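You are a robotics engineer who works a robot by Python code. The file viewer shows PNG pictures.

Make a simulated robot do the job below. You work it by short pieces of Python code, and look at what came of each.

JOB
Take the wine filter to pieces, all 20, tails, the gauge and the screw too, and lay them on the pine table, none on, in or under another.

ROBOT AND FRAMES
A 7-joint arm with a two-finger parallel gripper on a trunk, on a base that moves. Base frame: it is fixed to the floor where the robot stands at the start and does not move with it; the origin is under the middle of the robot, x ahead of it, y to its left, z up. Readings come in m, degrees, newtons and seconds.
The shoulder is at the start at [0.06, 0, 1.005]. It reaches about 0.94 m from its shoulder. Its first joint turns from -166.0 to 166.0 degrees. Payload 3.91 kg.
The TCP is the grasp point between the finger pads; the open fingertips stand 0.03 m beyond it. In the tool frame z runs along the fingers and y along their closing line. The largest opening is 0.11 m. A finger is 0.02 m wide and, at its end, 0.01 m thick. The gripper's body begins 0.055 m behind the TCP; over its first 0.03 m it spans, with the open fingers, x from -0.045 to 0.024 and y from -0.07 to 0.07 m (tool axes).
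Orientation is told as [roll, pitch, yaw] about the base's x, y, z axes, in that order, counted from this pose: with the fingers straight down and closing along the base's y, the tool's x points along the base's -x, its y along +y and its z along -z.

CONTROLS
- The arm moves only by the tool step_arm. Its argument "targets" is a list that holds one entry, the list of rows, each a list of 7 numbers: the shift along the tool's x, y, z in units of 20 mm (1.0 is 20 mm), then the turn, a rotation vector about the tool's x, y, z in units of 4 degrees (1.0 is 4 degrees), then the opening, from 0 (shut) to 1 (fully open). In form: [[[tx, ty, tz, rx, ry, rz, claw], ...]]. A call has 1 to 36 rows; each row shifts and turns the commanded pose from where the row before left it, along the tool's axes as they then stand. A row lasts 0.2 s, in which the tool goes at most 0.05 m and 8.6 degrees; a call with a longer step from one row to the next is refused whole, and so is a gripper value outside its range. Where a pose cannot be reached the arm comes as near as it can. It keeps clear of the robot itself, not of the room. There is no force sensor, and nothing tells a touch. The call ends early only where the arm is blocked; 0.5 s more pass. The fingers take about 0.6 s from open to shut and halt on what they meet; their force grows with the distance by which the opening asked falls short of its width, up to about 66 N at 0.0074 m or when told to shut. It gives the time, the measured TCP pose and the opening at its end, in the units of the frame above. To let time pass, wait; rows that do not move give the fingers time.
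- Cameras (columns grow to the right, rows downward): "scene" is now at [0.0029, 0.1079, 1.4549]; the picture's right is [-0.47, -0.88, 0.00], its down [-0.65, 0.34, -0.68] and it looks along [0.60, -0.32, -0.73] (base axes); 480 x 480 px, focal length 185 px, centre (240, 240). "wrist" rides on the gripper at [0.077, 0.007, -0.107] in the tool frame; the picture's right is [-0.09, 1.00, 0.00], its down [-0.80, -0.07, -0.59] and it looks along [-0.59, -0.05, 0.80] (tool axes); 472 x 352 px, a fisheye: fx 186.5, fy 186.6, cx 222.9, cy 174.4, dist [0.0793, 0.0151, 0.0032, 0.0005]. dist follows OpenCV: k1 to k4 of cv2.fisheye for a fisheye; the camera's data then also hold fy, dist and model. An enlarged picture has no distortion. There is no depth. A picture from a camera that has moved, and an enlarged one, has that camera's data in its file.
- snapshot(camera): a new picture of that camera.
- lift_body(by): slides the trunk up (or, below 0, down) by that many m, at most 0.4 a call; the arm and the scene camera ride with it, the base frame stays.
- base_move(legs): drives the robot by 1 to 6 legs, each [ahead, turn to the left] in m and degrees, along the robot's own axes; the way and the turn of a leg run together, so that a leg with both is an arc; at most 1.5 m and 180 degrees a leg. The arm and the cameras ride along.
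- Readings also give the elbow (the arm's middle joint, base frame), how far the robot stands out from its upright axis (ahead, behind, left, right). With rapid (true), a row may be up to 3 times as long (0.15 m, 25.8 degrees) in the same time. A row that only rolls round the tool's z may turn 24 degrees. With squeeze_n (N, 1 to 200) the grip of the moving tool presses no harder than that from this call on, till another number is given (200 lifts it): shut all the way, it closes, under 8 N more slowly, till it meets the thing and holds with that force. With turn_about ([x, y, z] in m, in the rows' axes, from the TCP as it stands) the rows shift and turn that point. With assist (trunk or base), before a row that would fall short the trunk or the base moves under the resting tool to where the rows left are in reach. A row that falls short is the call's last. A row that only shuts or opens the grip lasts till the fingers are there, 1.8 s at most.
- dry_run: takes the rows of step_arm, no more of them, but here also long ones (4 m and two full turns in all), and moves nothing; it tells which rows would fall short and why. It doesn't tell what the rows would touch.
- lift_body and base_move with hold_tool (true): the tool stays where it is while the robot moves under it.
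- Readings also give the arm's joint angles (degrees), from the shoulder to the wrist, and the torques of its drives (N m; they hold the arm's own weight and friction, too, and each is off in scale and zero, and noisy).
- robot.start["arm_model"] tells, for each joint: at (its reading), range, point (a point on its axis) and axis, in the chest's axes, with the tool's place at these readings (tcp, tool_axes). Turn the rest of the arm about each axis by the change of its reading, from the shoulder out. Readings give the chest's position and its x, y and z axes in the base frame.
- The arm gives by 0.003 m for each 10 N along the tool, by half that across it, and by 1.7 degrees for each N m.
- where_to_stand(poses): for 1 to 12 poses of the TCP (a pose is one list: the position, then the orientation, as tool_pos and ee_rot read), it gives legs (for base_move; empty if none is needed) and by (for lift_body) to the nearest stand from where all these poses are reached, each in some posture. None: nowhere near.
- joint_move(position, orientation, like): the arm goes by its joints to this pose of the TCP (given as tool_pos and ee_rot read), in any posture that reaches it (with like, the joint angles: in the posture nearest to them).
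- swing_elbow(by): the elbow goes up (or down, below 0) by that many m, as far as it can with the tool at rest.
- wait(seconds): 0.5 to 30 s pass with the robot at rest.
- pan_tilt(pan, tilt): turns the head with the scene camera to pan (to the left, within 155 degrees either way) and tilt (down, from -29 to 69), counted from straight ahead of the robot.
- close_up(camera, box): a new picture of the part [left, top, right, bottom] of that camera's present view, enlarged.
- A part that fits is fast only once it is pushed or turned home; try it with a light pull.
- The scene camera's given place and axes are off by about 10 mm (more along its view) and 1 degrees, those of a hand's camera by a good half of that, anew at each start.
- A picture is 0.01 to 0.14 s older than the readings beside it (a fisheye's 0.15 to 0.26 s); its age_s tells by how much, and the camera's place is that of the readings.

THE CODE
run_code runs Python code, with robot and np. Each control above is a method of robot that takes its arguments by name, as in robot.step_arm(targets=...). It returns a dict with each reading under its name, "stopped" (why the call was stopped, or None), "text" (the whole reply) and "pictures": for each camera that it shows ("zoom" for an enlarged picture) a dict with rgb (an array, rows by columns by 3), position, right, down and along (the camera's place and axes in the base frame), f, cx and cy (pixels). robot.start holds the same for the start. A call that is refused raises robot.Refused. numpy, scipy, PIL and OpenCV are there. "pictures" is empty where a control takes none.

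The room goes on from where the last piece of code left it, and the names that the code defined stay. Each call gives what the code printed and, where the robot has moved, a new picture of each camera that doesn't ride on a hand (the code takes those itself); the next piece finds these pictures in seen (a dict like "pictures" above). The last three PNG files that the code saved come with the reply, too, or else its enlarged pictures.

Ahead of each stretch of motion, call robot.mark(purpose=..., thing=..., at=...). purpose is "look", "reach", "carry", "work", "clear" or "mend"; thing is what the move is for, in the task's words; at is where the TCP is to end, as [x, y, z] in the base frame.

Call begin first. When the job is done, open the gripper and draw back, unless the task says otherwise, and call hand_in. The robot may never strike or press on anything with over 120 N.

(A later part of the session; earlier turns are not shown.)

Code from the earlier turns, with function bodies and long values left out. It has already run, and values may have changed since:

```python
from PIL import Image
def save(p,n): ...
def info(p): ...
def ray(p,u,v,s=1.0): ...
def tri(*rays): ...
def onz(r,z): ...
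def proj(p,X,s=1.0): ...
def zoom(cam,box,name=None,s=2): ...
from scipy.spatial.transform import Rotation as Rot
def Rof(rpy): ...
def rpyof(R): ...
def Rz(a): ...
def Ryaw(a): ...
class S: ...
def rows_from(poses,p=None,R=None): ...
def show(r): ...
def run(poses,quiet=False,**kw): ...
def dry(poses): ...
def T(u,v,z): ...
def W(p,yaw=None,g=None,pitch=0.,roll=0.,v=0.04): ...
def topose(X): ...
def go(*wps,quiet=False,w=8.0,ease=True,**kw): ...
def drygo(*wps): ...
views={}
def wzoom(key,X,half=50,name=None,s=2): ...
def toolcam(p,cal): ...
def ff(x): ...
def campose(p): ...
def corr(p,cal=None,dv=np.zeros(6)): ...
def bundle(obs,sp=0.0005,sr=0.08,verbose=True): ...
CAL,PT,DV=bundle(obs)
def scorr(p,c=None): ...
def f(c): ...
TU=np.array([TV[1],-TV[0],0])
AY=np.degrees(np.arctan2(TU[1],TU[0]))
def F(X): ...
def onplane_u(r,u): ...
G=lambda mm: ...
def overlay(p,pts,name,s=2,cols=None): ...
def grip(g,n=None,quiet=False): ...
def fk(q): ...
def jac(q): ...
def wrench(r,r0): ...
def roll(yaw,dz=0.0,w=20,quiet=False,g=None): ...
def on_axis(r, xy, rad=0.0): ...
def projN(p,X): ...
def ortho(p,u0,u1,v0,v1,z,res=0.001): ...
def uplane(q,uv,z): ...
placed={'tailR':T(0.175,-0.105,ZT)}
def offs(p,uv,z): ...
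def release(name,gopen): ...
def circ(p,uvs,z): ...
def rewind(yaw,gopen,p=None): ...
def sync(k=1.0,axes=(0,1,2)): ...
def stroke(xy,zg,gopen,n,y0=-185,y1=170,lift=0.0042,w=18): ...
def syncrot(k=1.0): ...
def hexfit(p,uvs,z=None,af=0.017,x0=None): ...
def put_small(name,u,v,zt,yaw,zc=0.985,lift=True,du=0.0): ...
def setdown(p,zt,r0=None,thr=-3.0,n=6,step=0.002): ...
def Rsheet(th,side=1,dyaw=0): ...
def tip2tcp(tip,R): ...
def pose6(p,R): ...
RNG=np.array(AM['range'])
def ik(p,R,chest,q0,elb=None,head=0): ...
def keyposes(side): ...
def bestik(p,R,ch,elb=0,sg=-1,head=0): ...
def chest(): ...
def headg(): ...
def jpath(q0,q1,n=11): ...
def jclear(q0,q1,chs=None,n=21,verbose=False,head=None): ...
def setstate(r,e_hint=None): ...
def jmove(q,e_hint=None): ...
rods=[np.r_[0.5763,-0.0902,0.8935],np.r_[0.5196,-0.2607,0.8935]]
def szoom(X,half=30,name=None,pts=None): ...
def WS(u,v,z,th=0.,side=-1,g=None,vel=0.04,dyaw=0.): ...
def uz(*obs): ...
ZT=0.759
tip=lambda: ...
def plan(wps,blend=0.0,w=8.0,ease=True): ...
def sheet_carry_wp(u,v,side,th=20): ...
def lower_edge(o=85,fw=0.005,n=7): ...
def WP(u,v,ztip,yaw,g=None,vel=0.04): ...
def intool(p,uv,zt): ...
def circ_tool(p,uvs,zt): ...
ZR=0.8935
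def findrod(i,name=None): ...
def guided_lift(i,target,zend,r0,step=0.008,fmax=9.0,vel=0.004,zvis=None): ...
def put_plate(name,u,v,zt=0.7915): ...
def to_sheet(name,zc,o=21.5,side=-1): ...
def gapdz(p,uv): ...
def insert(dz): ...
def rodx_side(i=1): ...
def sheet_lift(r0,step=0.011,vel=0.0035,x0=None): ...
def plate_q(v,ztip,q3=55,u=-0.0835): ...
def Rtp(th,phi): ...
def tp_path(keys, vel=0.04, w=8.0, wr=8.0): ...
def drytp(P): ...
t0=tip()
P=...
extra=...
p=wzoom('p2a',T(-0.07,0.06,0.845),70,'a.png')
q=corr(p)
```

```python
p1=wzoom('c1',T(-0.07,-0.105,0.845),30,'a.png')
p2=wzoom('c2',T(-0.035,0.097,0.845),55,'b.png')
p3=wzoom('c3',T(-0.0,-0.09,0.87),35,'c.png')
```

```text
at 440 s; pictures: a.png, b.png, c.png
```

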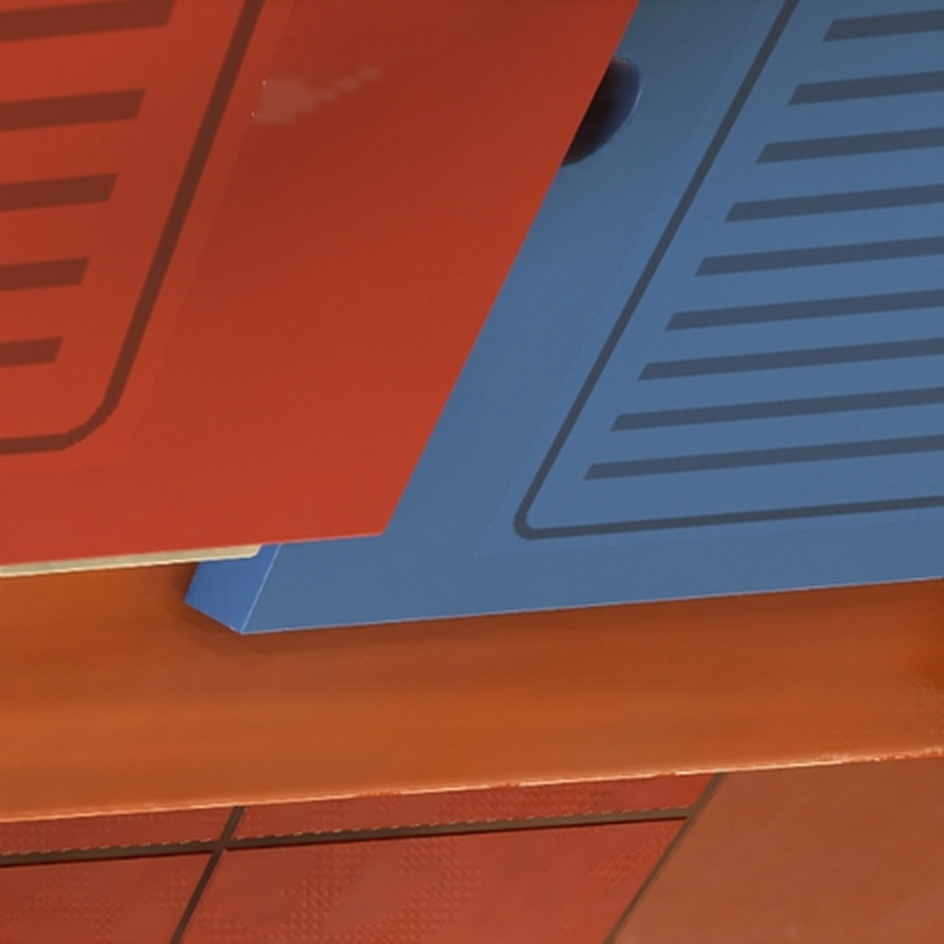

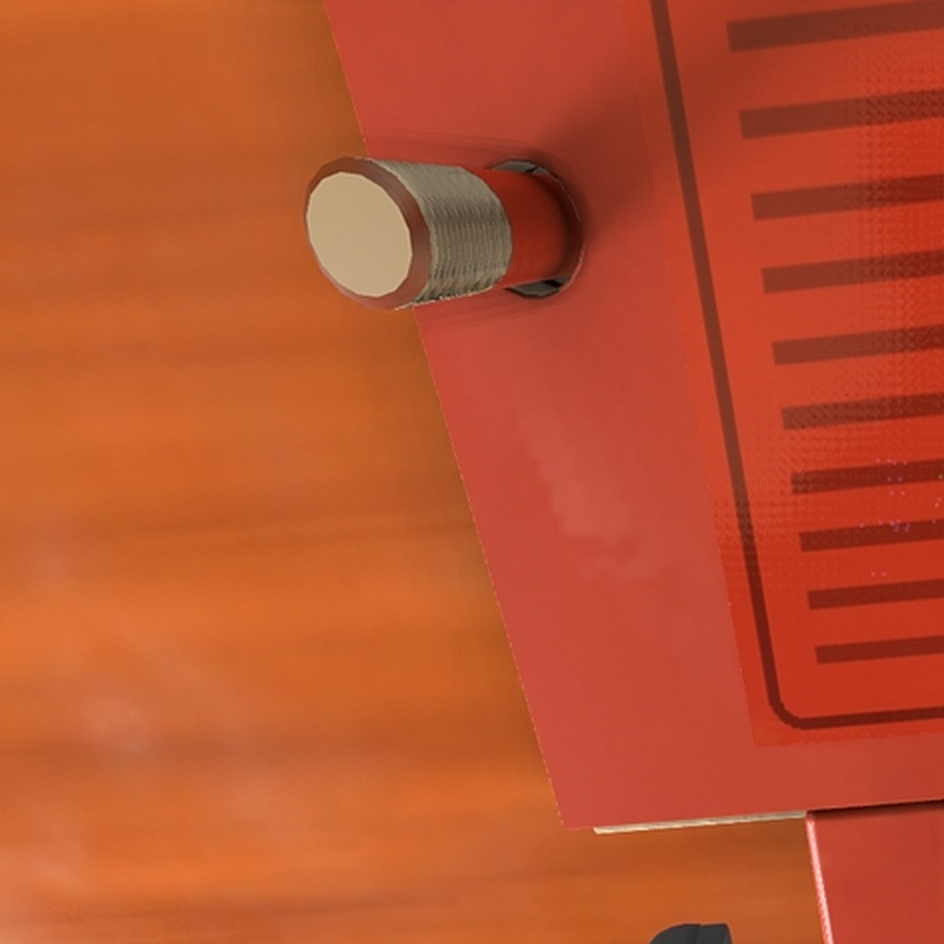

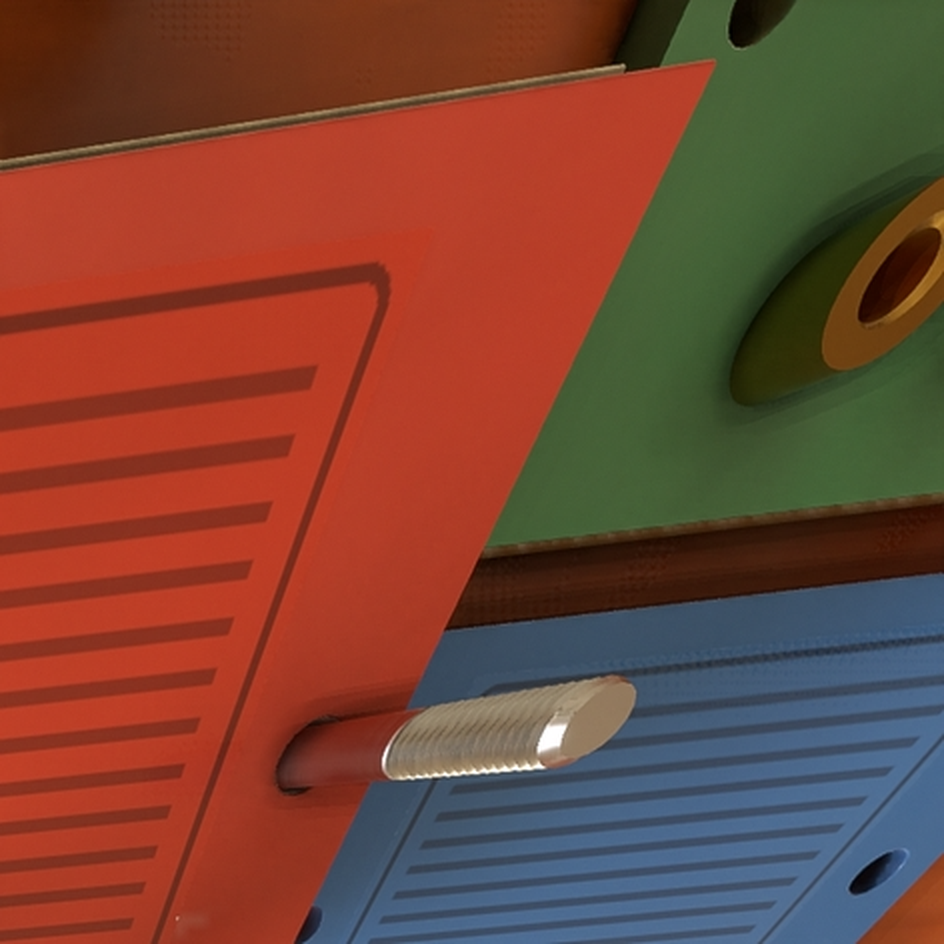

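```python
for z in (0.845,0.843,0.841):
    A=F(onz(ray(corr(p1),385,533,2),z));B=F(onz(ray(corr(p2),565,828,2),z));C_=F(onz(ray(corr(p3),716,59,2),z))
    print(z,np.round(A,4),np.round(B,4),np.round(C_,4),np.linalg.norm(A-B).round(4),np.linalg.norm(A-C_).round(4))
for z in (0.8935,0.8915,0.8895):
    print(np.round(F(onz(ray(corr(p3),598,718,2),z)),4),np.round(F(onz(ray(corr(p2),358,234,2),z)),4))
print(np.round(F(onz(ray(corr(p1),243,633,2),ZT+0.014)),4),np.round(F(onz(ray(corr(p1),187,600,2),ZT)),4))
```

```text
0.845 [-0.0696 -0.1032  0.845 ] [-0.0696  0.1028  0.845 ] [ 0.0673 -0.1025  0.845 ] 0.2059 0.1369
0.843 [-0.0704 -0.105   0.843 ] [-0.0705  0.1035  0.843 ] [ 0.0682 -0.1043  0.843 ] 0.2085 0.1386
0.841 [-0.0712 -0.1069  0.841 ] [-0.0713  0.1042  0.841 ] [ 0.0691 -0.1062  0.841 ] 0.2111 0.1403
[-0.001  -0.0852  0.8935] [-0.0013  0.0878  0.8935]
[-0.0009 -0.0876  0.8915] [-0.0012  0.0886  0.8915]
[-0.0009 -0.0899  0.8895] [-0.0012  0.0894  0.8895]
[-0.1136 -0.155   0.773 ] [-0.1137 -0.1556  0.759 ]
at 440 s; pictures: none, as the robot has not moved
```

```python
ZR0=ZR;ZR=0.8897;print(ZR0)
robot.mark(purpose='reach',thing='red plate (upper)',at=list(T(-0.0838,0.0522,0.860)))
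ra=S.last
r=go(W(T(-0.0835,0.0522,0.868),v=0.02),W(T(-0.0835,0.0522,0.8598),v=0.006));print(np.round(wrench(r,ra),1),F(np.array(r['tool_pos'])))
p=wzoom('p2b',T(-0.08,0.0523,0.838),45,'a.png')
```

```text
0.8935
t 441.0 pos [ 0.4858 -0.1001  0.8647] err mm [-0.7 -0.8  4.9] rot [0.2, 0.0, 161.5] rerr [-0.2  0.1  0.3] open 0.0482
   q [50.0, 44.1, 43.3, 98.9, 142.8, -52.4, 27.9] tau [0.05, -15.0, 3.76, -4.48, -0.21, 0.44, -0.04] chest z 1.0042 
[ 1.7  0.7 -9.2 -0.3 -0.  -0. ] [-0.0839  0.0512  0.8647]
at 441 s; pictures: scene, a.png
```

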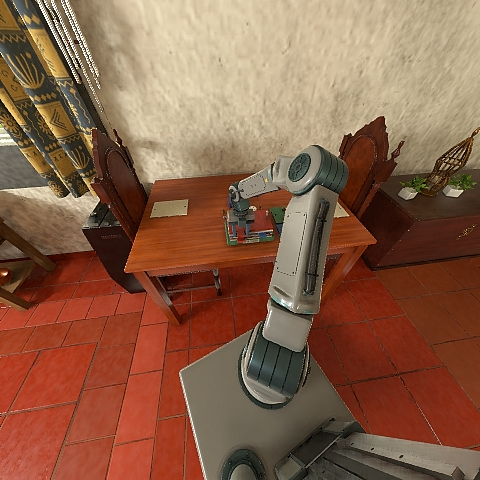

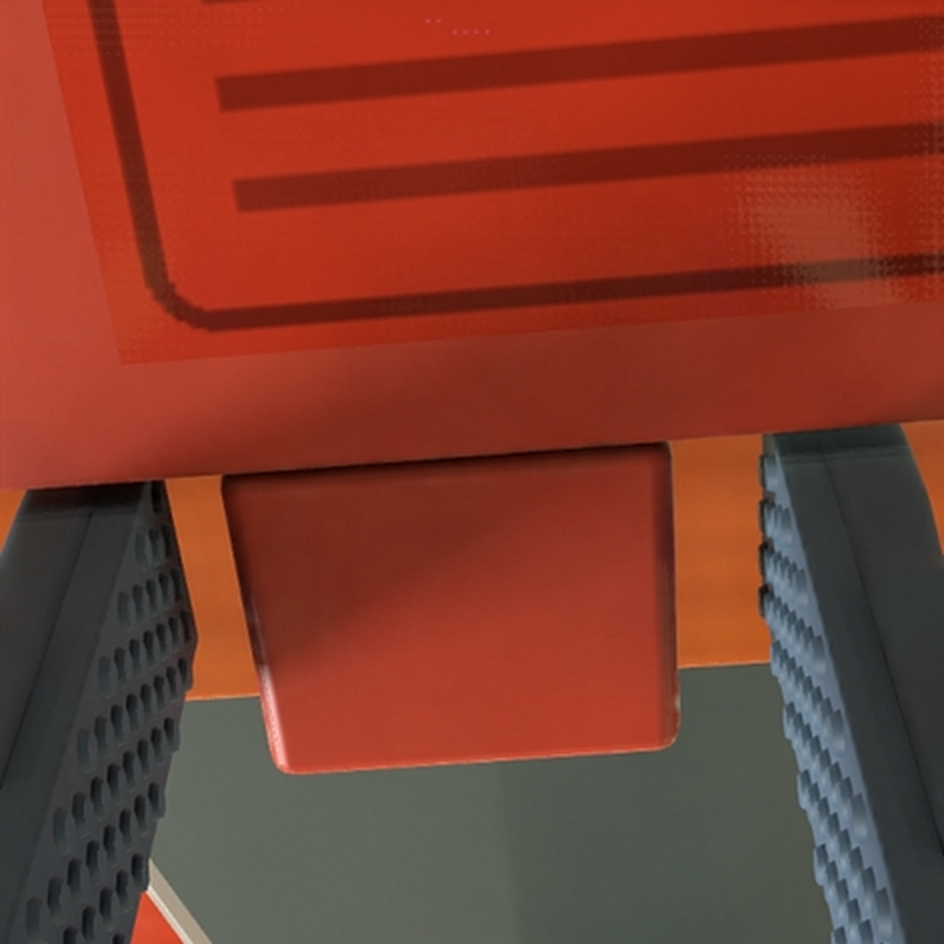

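```python
p1=wzoom('c1',T(-0.07,-0.105,0.842),30,'a.png')
p2=wzoom('c2',T(-0.035,0.097,0.842),65,'b.png')
p3=wzoom('c3',T(-0.0,-0.09,0.87),45,'c.png')
print([k for k in views][-30:])
```

```text
['v0', 'v1', 'v2', 'v3', 'f3', 'f4', 't1', 't2', 't3', 't4', 'h1', 'h2', 'h3', 'h4', 'p1', 'p2', 'p3', 'rR', 'rL', 'p2a', 'c1', 'c2', 'c3', 'p2b']
at 441 s; pictures: a.png, b.png, c.png
```

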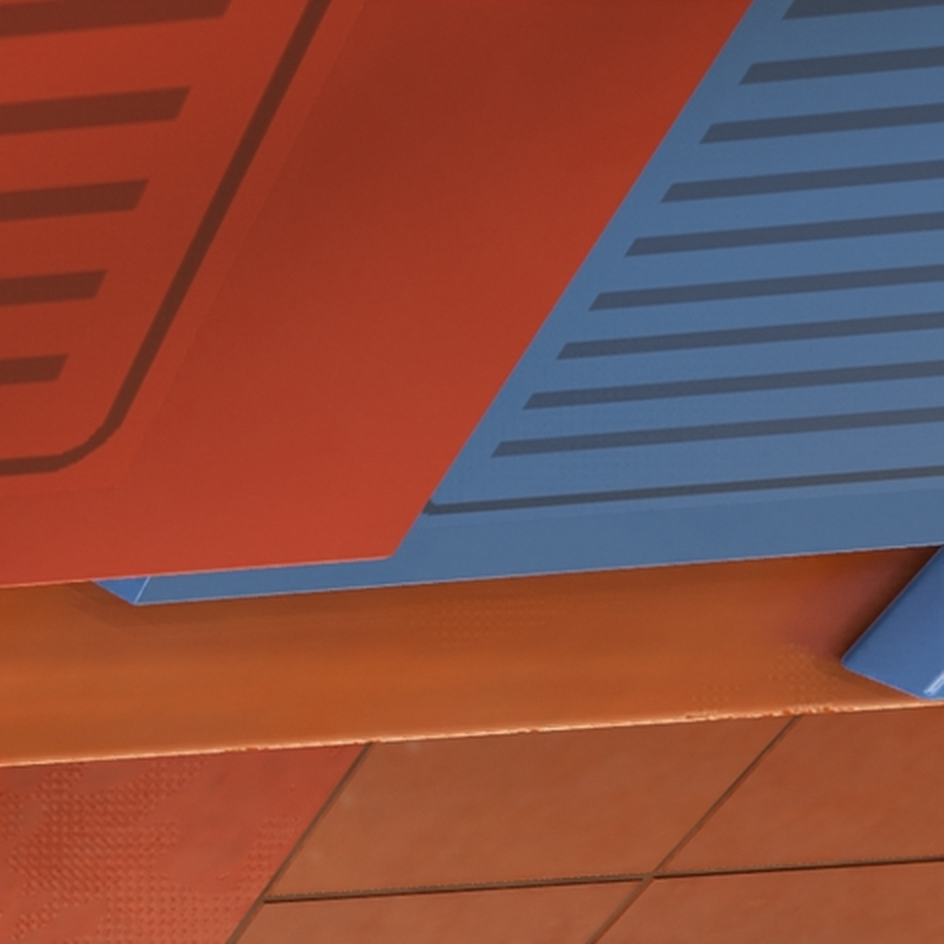

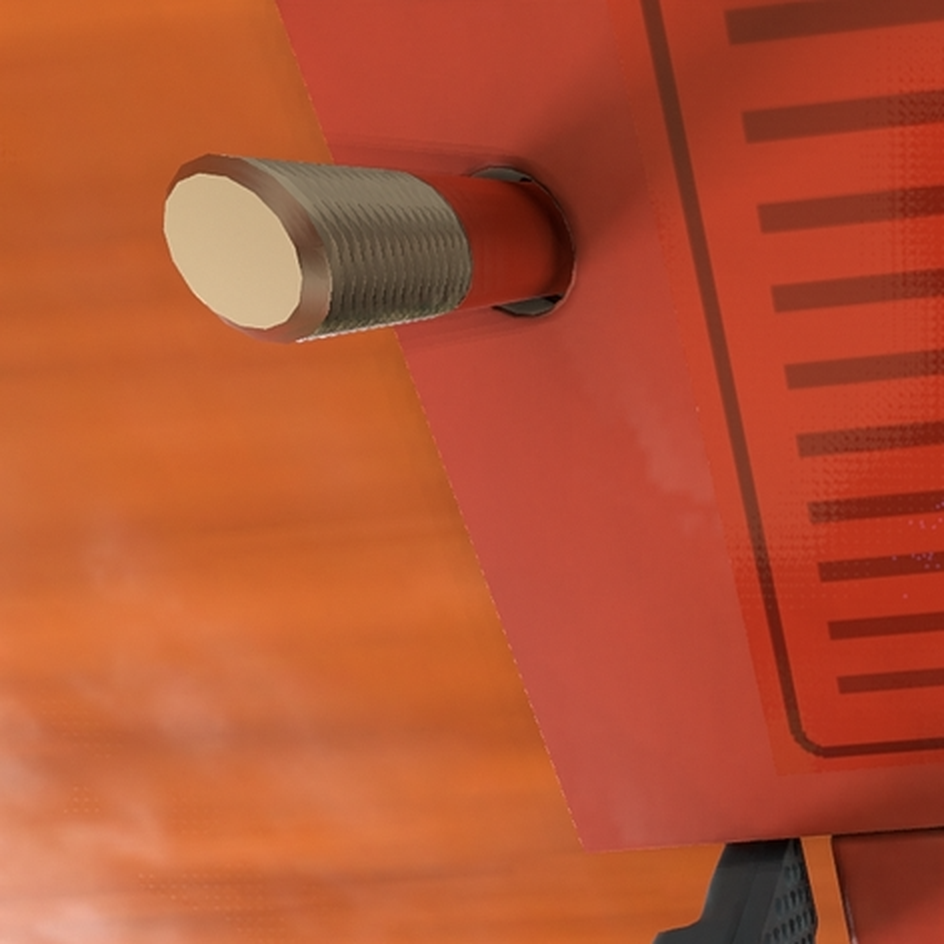

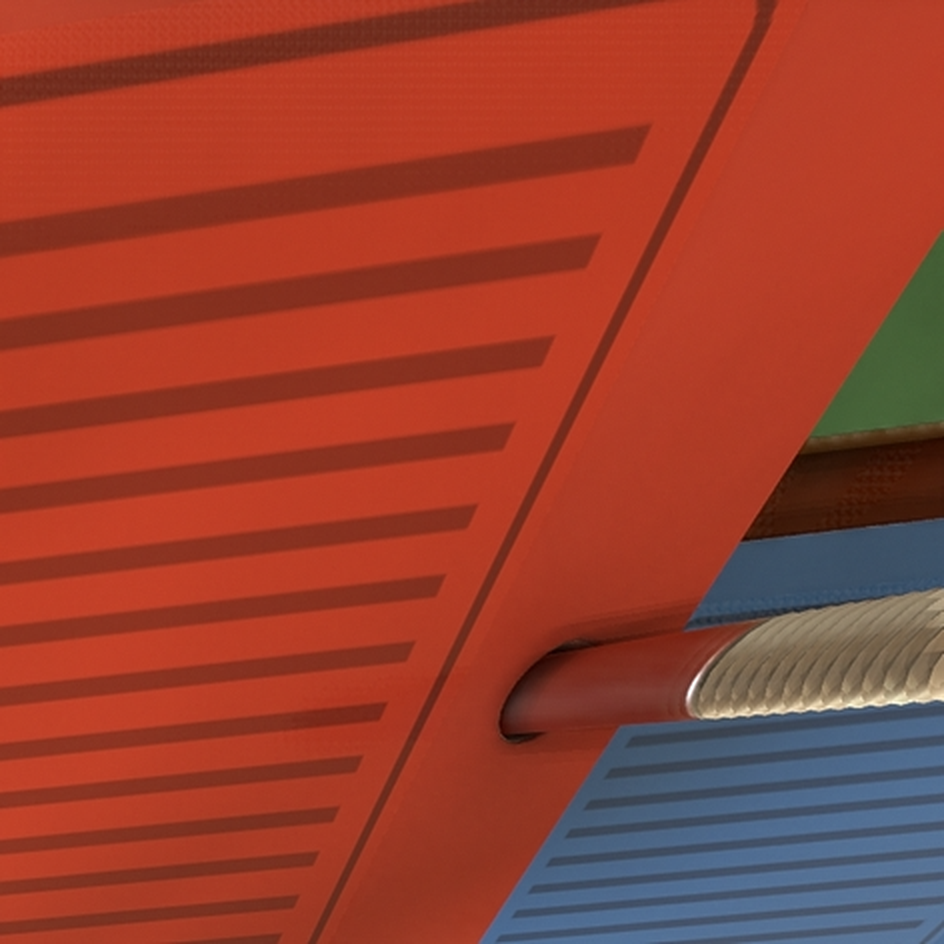

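```python
for zt in (0.018,0.020,0.022,0.024):
    A=intool(p1,(395,555),zt);B=intool(p2,(583,850),zt)
    print(zt,np.round(A,4),np.round(B,4),np.linalg.norm(A-B).round(4),[np.round(intool(p,uv,zt)[:2],4) for uv in [(223,477),(670,443),(280,773),(679,745)]])
    print('  hole',np.round(circ_tool(p2,[(470,176),(500,166),(535,176),(562,210),(576,260),(568,298),(540,317),(505,312)],zt),4))
for z in (0.845,0.843,0.841):
    A=F(onz(ray(corr(p1),395,555,2),z));B=F(onz(ray(corr(p2),583,850,2),z));print(z,np.round(A,4),np.round(B,4),np.linalg.norm(A-B).round(4))
print(campose(p1)[0],p1['tp'],CAL)
```

```text
0.018 [0.0133 0.1545 0.018 ] [ 0.0139 -0.0525  0.018 ] 0.207 [array([ 0.0131, -0.0171]), array([0.013 , 0.0163]), array([-0.0152, -0.0171]), array([-0.0151,  0.0163])]
  hole [ 0.0821 -0.0374  0.0061]
0.02 [0.0122 0.1569 0.02  ] [ 0.0128 -0.0535  0.02  ] 0.2104 [array([ 0.012 , -0.0175]), array([0.012 , 0.0164]), array([-0.0168, -0.0175]), array([-0.0167,  0.0164])]
  hole [ 0.0821 -0.0381  0.0062]
0.022 [0.0112 0.1593 0.022 ] [ 0.0118 -0.0545  0.022 ] 0.2137 [array([ 0.0109, -0.018 ]), array([0.0109, 0.0166]), array([-0.0183, -0.018 ]), array([-0.0182,  0.0166])]
  hole [ 0.0821 -0.0389  0.0063]
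0.024 [0.0101 0.1616 0.024 ] [ 0.0107 -0.0555  0.024 ] 0.2171 [array([ 0.0098, -0.0184]), array([0.0098, 0.0167]), array([-0.0198, -0.0184]), array([-0.0198,  0.0167])]
  hole [ 0.0822 -0.0396  0.0064]
0.845 [-0.0705 -0.1046  0.845 ] [-0.0705  0.1047  0.845 ] 0.2093
0.843 [-0.0716 -0.107   0.843 ] [-0.0716  0.1056  0.843 ] 0.2127
0.841 [-0.0727 -0.1094  0.841 ] [-0.0727  0.1066  0.841 ] 0.2161
[ 0.4866 -0.0996  0.8637] [ 0.4858 -0.1001  0.8647] [ 0.0024  0.0012  0.0013  0.0017 -0.0023 -0.0019]
at 441 s; pictures: none, as the robot has not moved
```

```python
ZR=ZR0
robot.mark(purpose='reach',thing='red plate (upper)',at=list(T(-0.0835,0.0527,0.8648)))
r=go(W(T(-0.0835,0.0527,0.8648),v=0.005),quiet=True)
r0=grip(0,200);print(np.round(wrench(r0,ra),1))
p2=wzoom('c2',T(-0.0,0.09,0.85),40,'b.png')
p=wzoom('p2b',T(-0.08,0.0523,0.838),45,'a.png')
b=findrod(0,'c.png');print(b)
```

```text
t 442.9 pos [ 0.488  -0.0995  0.8653] err mm [ 1.4 -0.7  0.5] rot [0.2, -0.1, 161.4] rerr [-0.2  0.2  0.2] open 0.0345
   q [50.0, 43.9, 43.4, 98.7, 143.0, -52.8, 27.8] tau [0.19, -18.77, 4.54, -6.39, -0.05, 0.06, -0.06] chest z 1.0034 
[ 0.4  0.4 -0.4 -0.1  0.1 -0. ]
(np.float64(8.027710724415871e-05), array([ 0.0816, -0.0371,  0.0039]))
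at 443 s; pictures: scene, b.png, a.png, c.png
```

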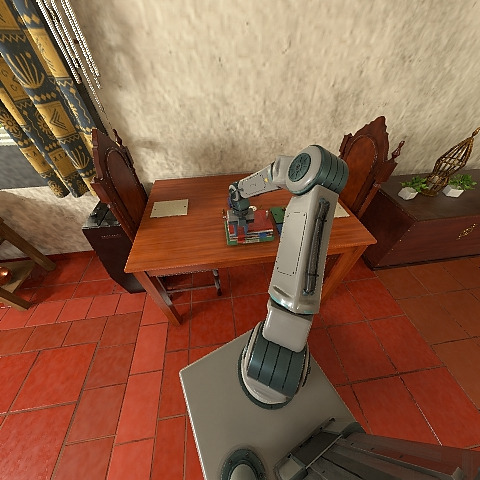

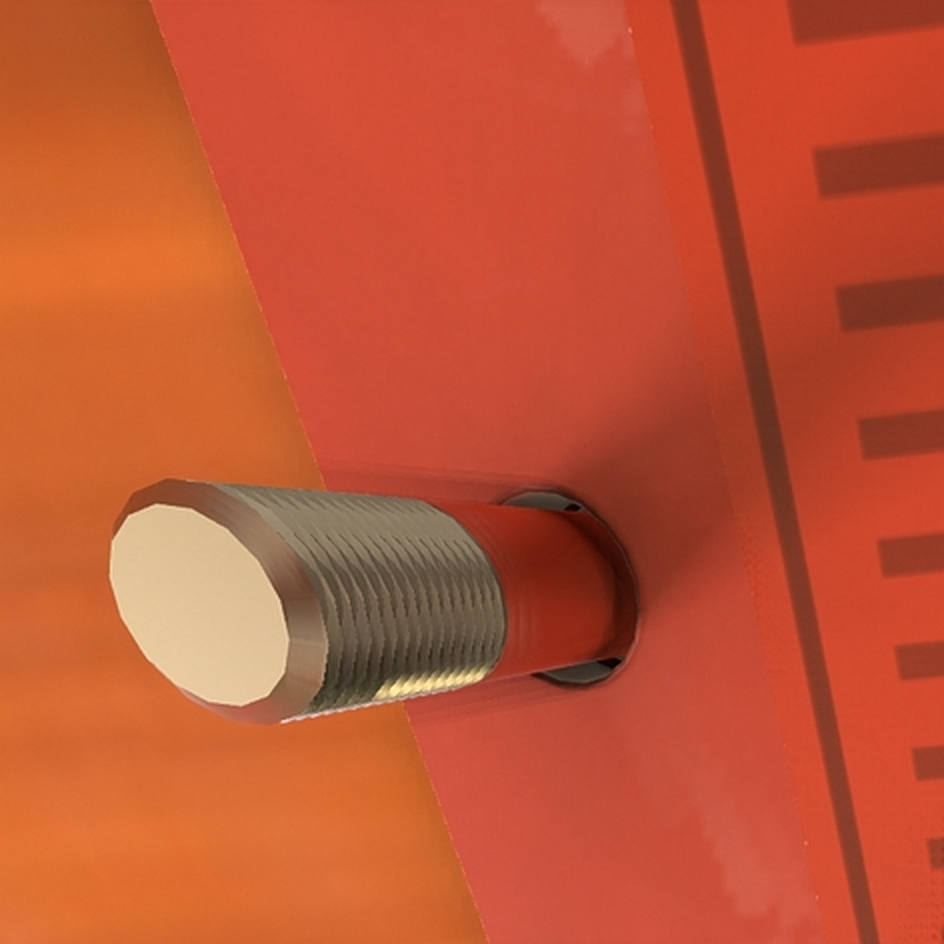

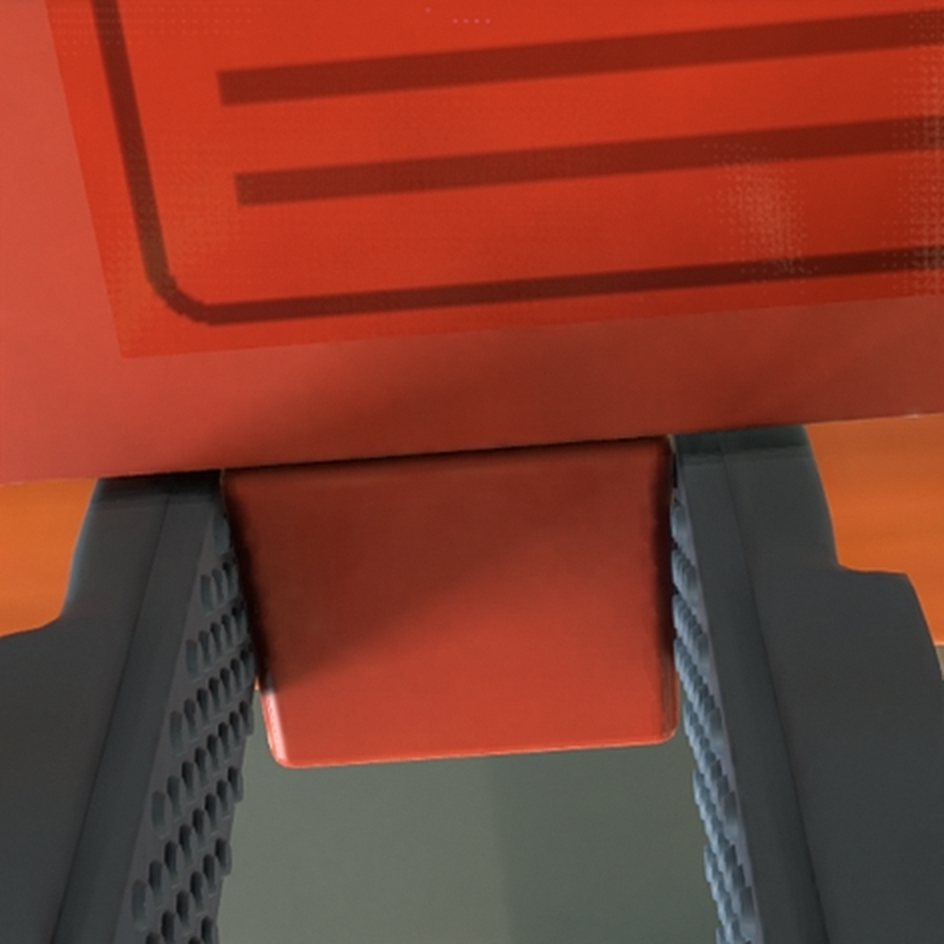

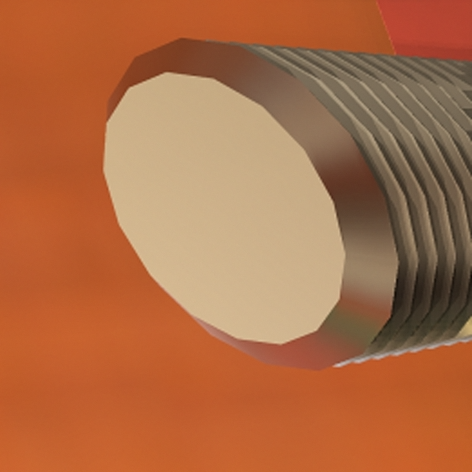

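```python
h=circ_tool(p2,[(500,504),(530,489),(570,497),(605,523),(628,562),(639,610),(630,655),(610,680),(575,688),(540,678)],0.020);print(h)
target=h[:2]
robot.mark(purpose='work',thing='red plate (upper)',at=list(T(-0.0835,0.0527,0.95)))
ok=guided_lift(0,target,0.934,r0,step=0.007,vel=0.0033,zvis=0.915);print(ok)
p2=wzoom('c2',T(-0.0,0.09,0.90),50,'b.png')
```

```text
[ 0.0816 -0.0375  0.0062]
z 0.8718 ez 0.4 rod err mm [0.03 0.36] F [-0.5 -0.3  3.1] rot [0.0, -0.5, 161.5] open 0.0345
z 0.8788 ez 1.0 rod err mm [ 0.25 -1.06] F [ 0.5 -0.5  3.1] rot [0.0, -0.4, 161.5] open 0.0345
z 0.8858 ez 2.3 rod err mm [-0.43 -0.54] F [ 0.9 -0.4  2.8] rot [0.0, -0.4, 161.5] open 0.0345
z 0.8928 ez 1.4 rod err mm [ 0.79 -0.47] F [ 0.3 -0.3  2.5] rot [0.0, -0.4, 161.5] open 0.0345
z 0.8998 ez 1.1 rod err mm [-0.57  0.49] F [ 0.6 -0.6  3.1] rot [0.0, -0.4, 161.5] open 0.0345
z 0.9068 ez 1.1 rod err mm [0.17 0.71] F [ 1.6 -0.6  2.3] rot [0.0, -0.5, 161.5] open 0.0345
z 0.9138 ez 1.3 rod err mm [0.64 0.96] F [ 1.1 -0.7  2.8] rot [0.0, -0.4, 161.5] open 0.0345
z 0.9208 ez -0.7 rod err mm [ 0.31 -0.52] F [ 0.9 -0.6  3.7] rot [0.0, -0.5, 161.5] open 0.0345
z 0.9278 ez 1.2  F [ 1.6 -1.   3.1] rot [0.0, -0.4, 161.5] open 0.0345
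z 0.934 ez 2.6  F [ 1.5 -1.   2.9] rot [0.0, -0.4, 161.5] open 0.0345
True
at 454 s; pictures: scene, b.png
```

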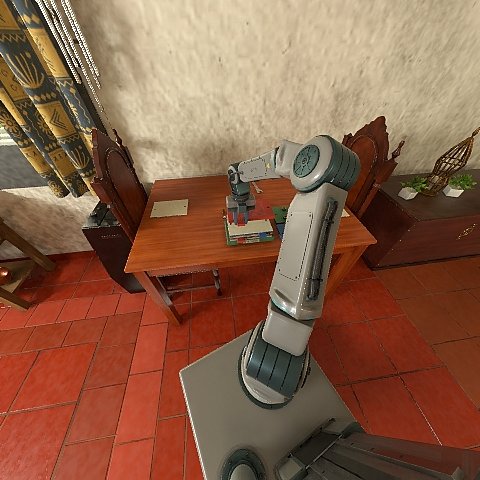

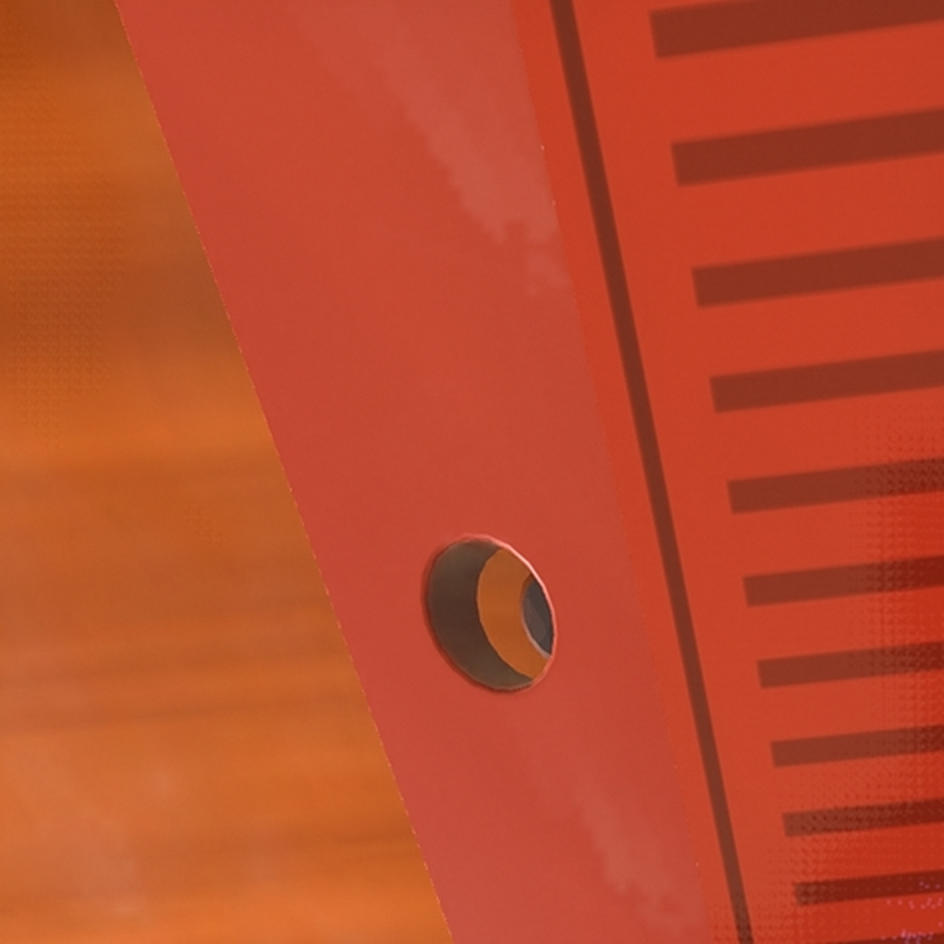

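```python
def put_plate2(name,u,v,zt=0.7935,via=[]):
    wp=[W([S.p[0],S.p[1],0.953],v=0.012)]+via+[W(T(u,v,0.952),v=0.03),W(T(u,v,zt+0.02),v=0.025),W(T(u,v,zt+0.005),v=0.008)]
    r=drygo(*wp)
    if 'every row' not in r['text']: return False
    robot.mark(purpose='carry',thing=name,at=list(T(u,v,zt)))
    go(*wp,ease=2)
    return True
print(put_plate2('red plate (upper)',-0.128,-0.443))
w=robot.snapshot(camera='wrist')['pictures']['wrist'];Image.fromarray(w['rgb']).resize((944,704)).save('a.png')
p=szoom(T(-0.02,-0.45,0.77),45,'b.png')
```

```text
every row is in reach
t 459.9 pos [ 0.2843 -0.5548  0.7995] err mm [-0.7 -0.9  1. ] rot [0.2, 0.1, 161.5] rerr [-0.2 -0.   0.3] open 0.0345
   q [80.0, 71.5, 40.1, 49.2, 139.2, -69.7, -29.7] tau [-0.51, -27.5, 4.78, -7.75, 0.0, 0.24, -0.09] chest z 1.0034 
True
at 460 s; pictures: scene, a.png, b.png
```

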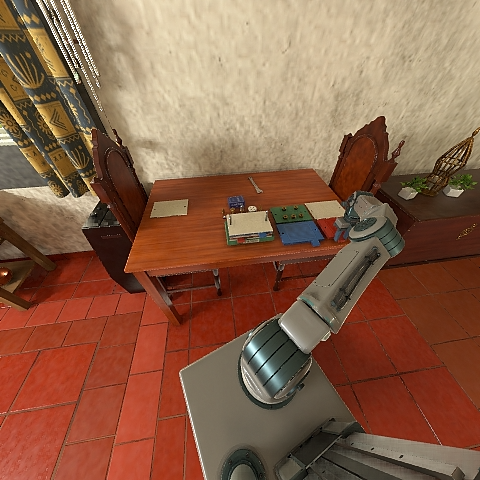

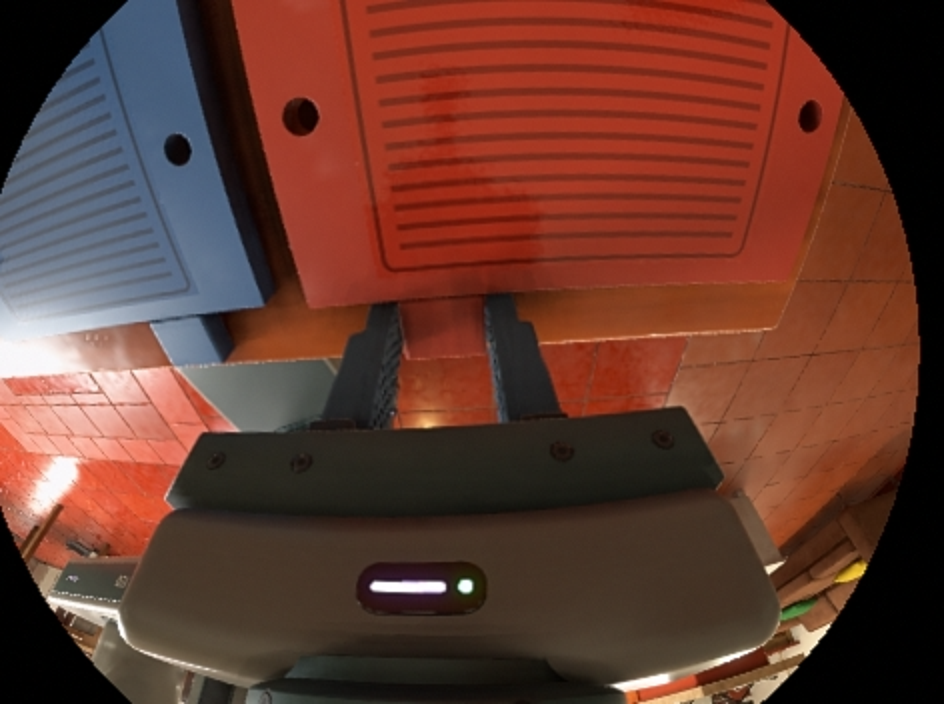

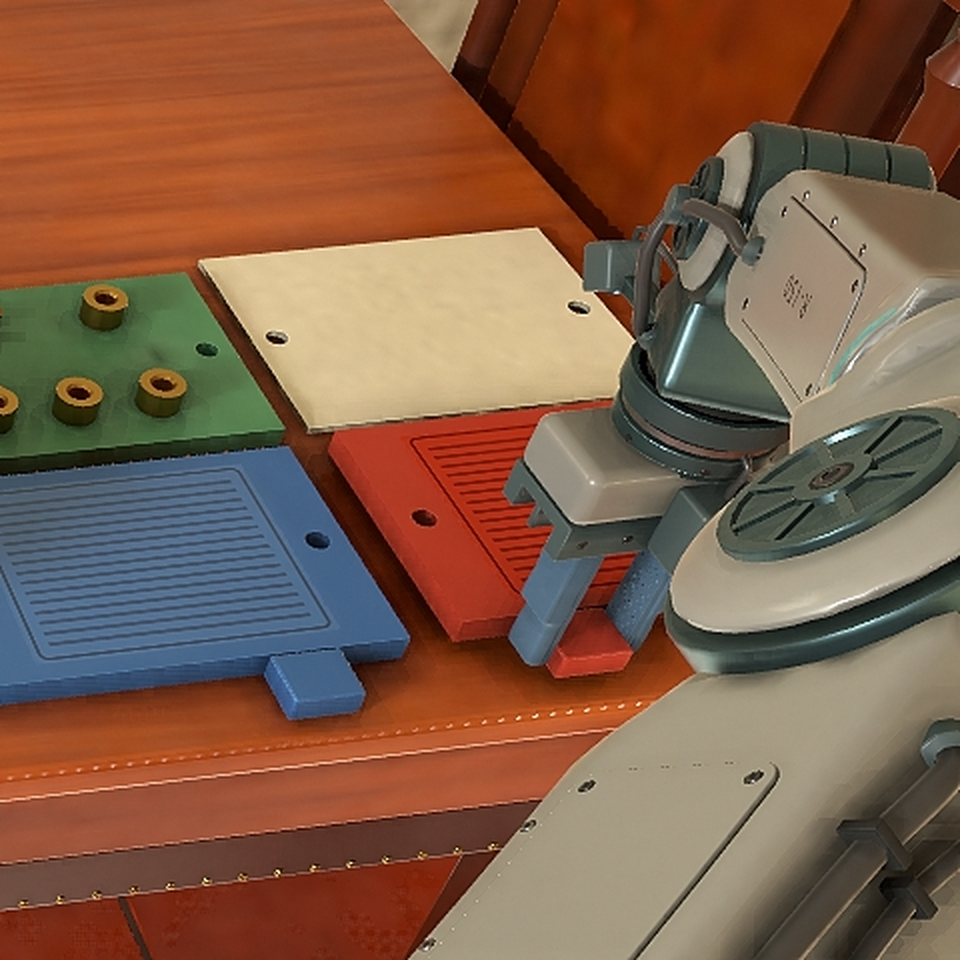

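```python
ok=setdown(T(-0.128,-0.443,0.7935),0.7935,thr=-3.5);print(ok)
if ok:
    release('red plate (upper)',50);placed['plate2']=T(-0.045,-0.495,ZT)
def sheet_wp(zc,o=21.5,side=1):
    t0=tip()
    ym=(S.e[2]+AY-side*90)/2;em=[side*45,0,ym]
    return [W(S.p+[0,0,0.05],v=0.022),W(tip2tcp(T(-0.108,t0[1]*0.45,0.895),Rof(em)),ym,G(o),roll=em[0]),WS(-0.095,0,max(zc+0.02,0.87),0,side),WS(-0.095,0,zc,0,side,vel=0.012)]
wp=sheet_wp(0.838);r=drygo(*wp)
```

```text
z 0.7914 meas 0.7932 ez 0.8 fz 0.7
z 0.7894 meas 0.7922 ez 1.8 fz -1.6
z 0.7874 meas 0.7922 ez 3.8 fz -6.2
True
every row is in reach
at 463 s; pictures: scene
```

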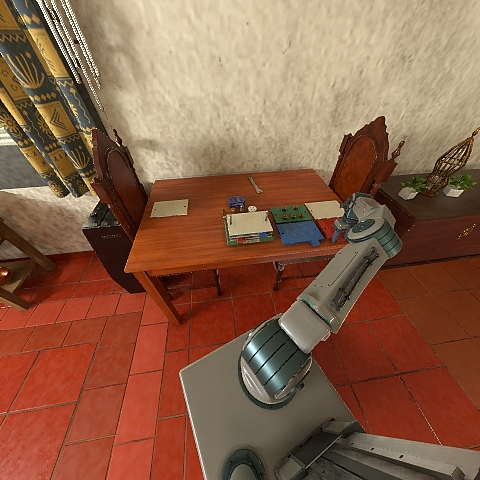

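```python
def simq(poses,q0=None,every=3):
    q=np.array(S.last['joint angles'] if q0 is None else q0,float);ch=chest();hd=headg()
    for i,(p_,R_,g_) in enumerate(poses):
        q,e=ik(p_,R_,ch,q,head=hd)
        if i%every==0 or i==len(poses)-1: print(i,np.round(F(p_+0.03*R_[:,2]),3),np.round(q),round(e,1))
    return q
print(RNG.T)
wp_all=wp+[WS(-0.0712,0,0.838,0,1),WS(-0.0712,0,0.922,0,1)]+sheet_carry_wp(0.048,0.48,1)
q=simq(topose(plan(wp_all)),every=4)
r=drygo(*wp_all)
```

```text
[[-164.  -84. -147.    2. -164. -115. -172.]
 [ 164.  118.  147.  147.  164.  115.  172.]]
0 [-0.128 -0.443  0.768] [ 80.  72.  40.  49. 140. -70. -30.] 0.0
4 [-0.125 -0.378  0.83 ] [ 81.  54.  40.  78. 130. -56. -21.] 0.0
8 [-0.114 -0.256  0.874] [ 76.  35.  40. 112.  93. -36.  10.] 0.0
12 [-0.102 -0.146  0.887] [ 70.  32.  40. 134.  34. -48.  57.] 0.0
16 [-0.095 -0.046  0.875] [ 69.  51.  40. 142.  -6. -81.  59.] 0.0
20 [-0.095 -0.     0.843] [ 72.  69.  40. 139. -28. -88.  48.] 0.0
24 [-0.069  0.026  0.923] [ 62.  49.  40. 140. -12. -85.  61.] 0.0
28 [-0.058  0.145  0.927] [ 40.  49.  40. 137.   7. -92.  61.] 0.0
32 [-0.04   0.262  0.926] [ 22.  50.  40. 126.  23. -90.  58.] 0.0
36 [0.    0.373 0.91 ] [  9.  55.  40. 107.  36. -78.  49.] 0.0
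40 [0.038 0.478 0.89 ] [ -1.  63.  40.  82.  47. -68.  35.] 0.0
44 [0.048 0.48  0.821] [ -2.  70.  40.  77.  46. -66.  35.] 0.0
46 [0.048 0.48  0.812] [ -2.  72.  40.  77.  45. -66.  35.] 0.0
every row is in reach
at 463 s; pictures: scene
```

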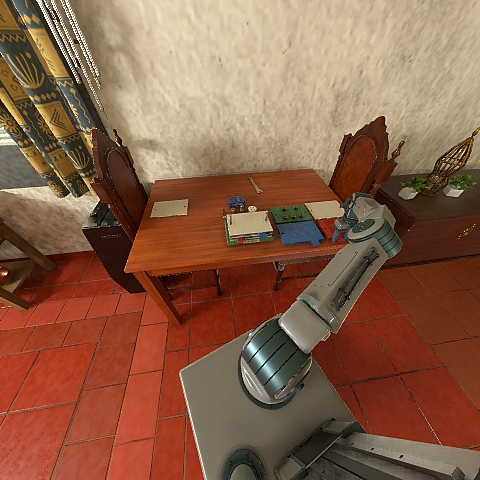

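```python
wp=[W(S.p+[0,0,0.05],v=0.022)]+sheet_wp(0.838)[1:]
robot.mark(purpose='reach',thing='third sheet',at=list(wp[-1]['p']))
r=go(*wp)
p=wzoom('s3',T(-0.078,0,0.832),32,'a.png')
Image.fromarray(p['full']['rgb']).resize((944,704)).save('b.png')
```

```text
t 468.1 pos [ 0.4306 -0.1364  0.8389] err mm [ 0.2 -1.   0.9] rot [90.1, 0.1, -108.8] rerr [ 0.1 -0.1 -0. ] open 0.0225
   q [59.9, 62.1, 28.0, 138.1, -24.4, -95.0, 60.8] tau [-0.03, -17.04, 3.85, -0.02, -0.65, -0.95, -0.01] chest z 1.0038
at 468 s; pictures: scene, a.png, b.png
```

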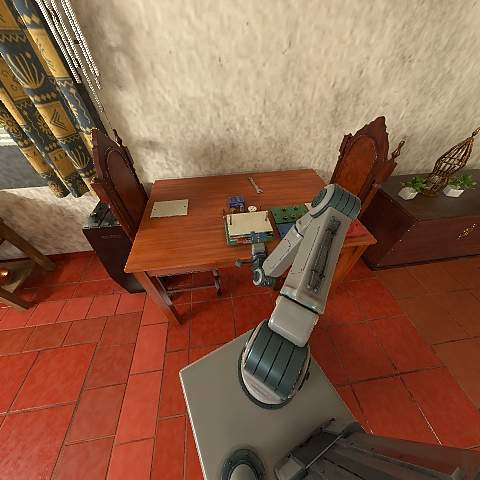

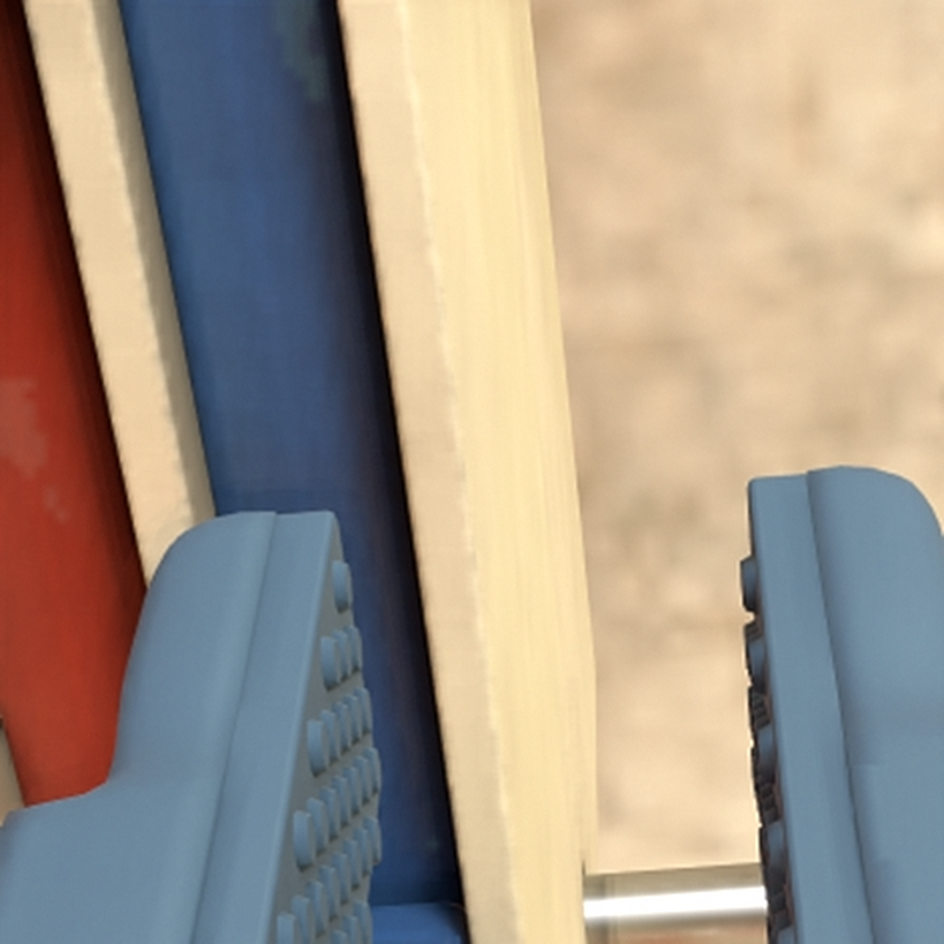

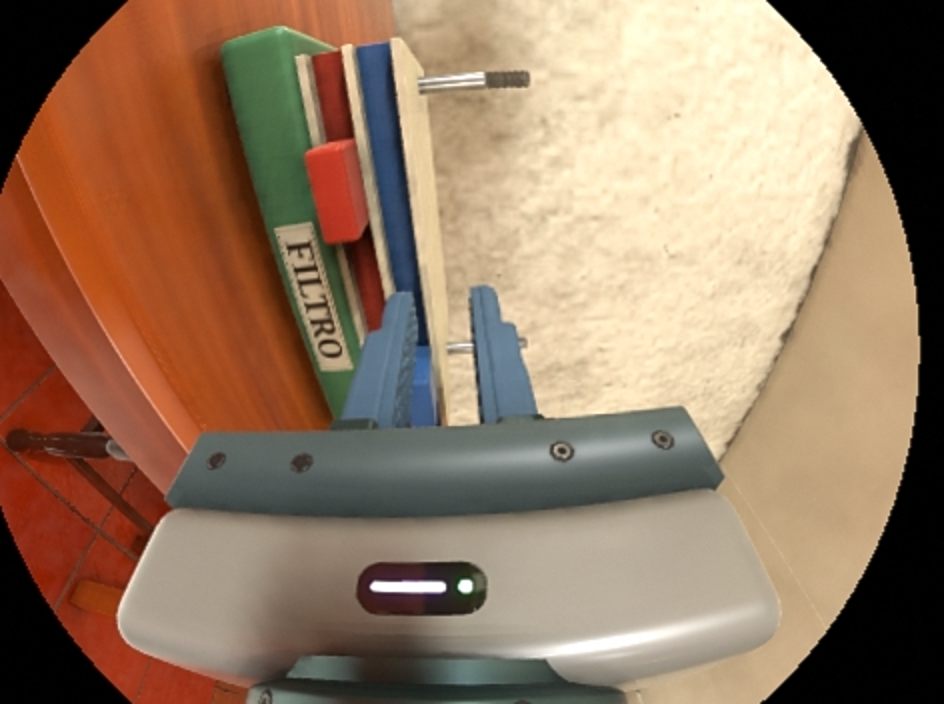

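```python
u_tip=F(p['tp']+0.03*p['tR'][:,2])[0];zt=0.03+(-0.078-u_tip);print(u_tip,zt)
for uv in [(405,470),(462,470),(126,470),(180,470),(372,235),(428,235),(436,700),(492,700)]:
    print(uv,np.round(intool(p,uv,zt),4))
for uv in [(335,514),(350,565),(275,514),(190,530),(750,480),(741,565)]:
    o_,d_=ray(toolcam(p,CAL),*uv,2);print(uv,np.round(o_+d_*(0.0095-o_[0])/d_[0],4))
def gapdz2(p,uv):
    u_tip=F(p['tp']+0.03*p['tR'][:,2])[0]
    X=intool(p,uv,0.03+(-0.078-u_tip));want=S.last['opening']/2-0.0016
    return want+X[1]
print(gapdz2(p,(405,470)))
```

```text
-0.09447925998200363 0.046479259982003626
(405, 470) [ 0.004  -0.0093  0.0465]
(462, 470) [ 0.0036 -0.0057  0.0465]
(126, 470) [ 0.0055 -0.0269  0.0465]
(180, 470) [ 0.0052 -0.0235  0.0465]
(372, 235) [ 0.0195 -0.0093  0.0465]
(428, 235) [ 0.0192 -0.006   0.0465]
(436, 700) [-0.0132 -0.0093  0.0465]
(492, 700) [-0.0135 -0.0056  0.0465]
(335, 514) [ 0.0095 -0.0118  0.0305]
(350, 565) [ 0.0095 -0.0105  0.0243]
(275, 514) [ 0.0095 -0.0153  0.0311]
(190, 530) [ 0.0095 -0.0201  0.0299]
(750, 480) [0.0095 0.012  0.0307]
(741, 565) [0.0095 0.011  0.021 ]
0.00037773024514167926
at 468 s; pictures: none, as the robot has not moved
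```

```python
rodx_side.__defaults__=(0,)
robot.mark(purpose='reach',thing='third sheet',at=list(S.p+0.0235*TU))
insert(0.0002)
p=wzoom('s3b',T(-0.074,0,0.832),28,'a.png')
print(F(np.array(S.last['tool_pos'])+0.03*S.R[:,2]),rodx_side())
```

```text
t 469.6 pos [ 0.4534 -0.1438  0.8393] err mm [ 0.7 -0.8  1.1] rot [90.1, 0.1, -108.8] rerr [ 0.1 -0.1 -0. ] open 0.0224
   q [59.0, 61.9, 29.1, 134.6, -22.7, -91.7, 61.7] tau [0.75, -17.2, 3.83, -1.01, -0.52, -0.86, 0.01] chest z 1.0038 
[ 1.8575 -2.6008 -0.3635  0.0395  0.048   0.3012]
[-0.0705 -0.0006  0.8393] (np.float64(0.0896460663901929), 74)
at 470 s; pictures: scene, a.png
```

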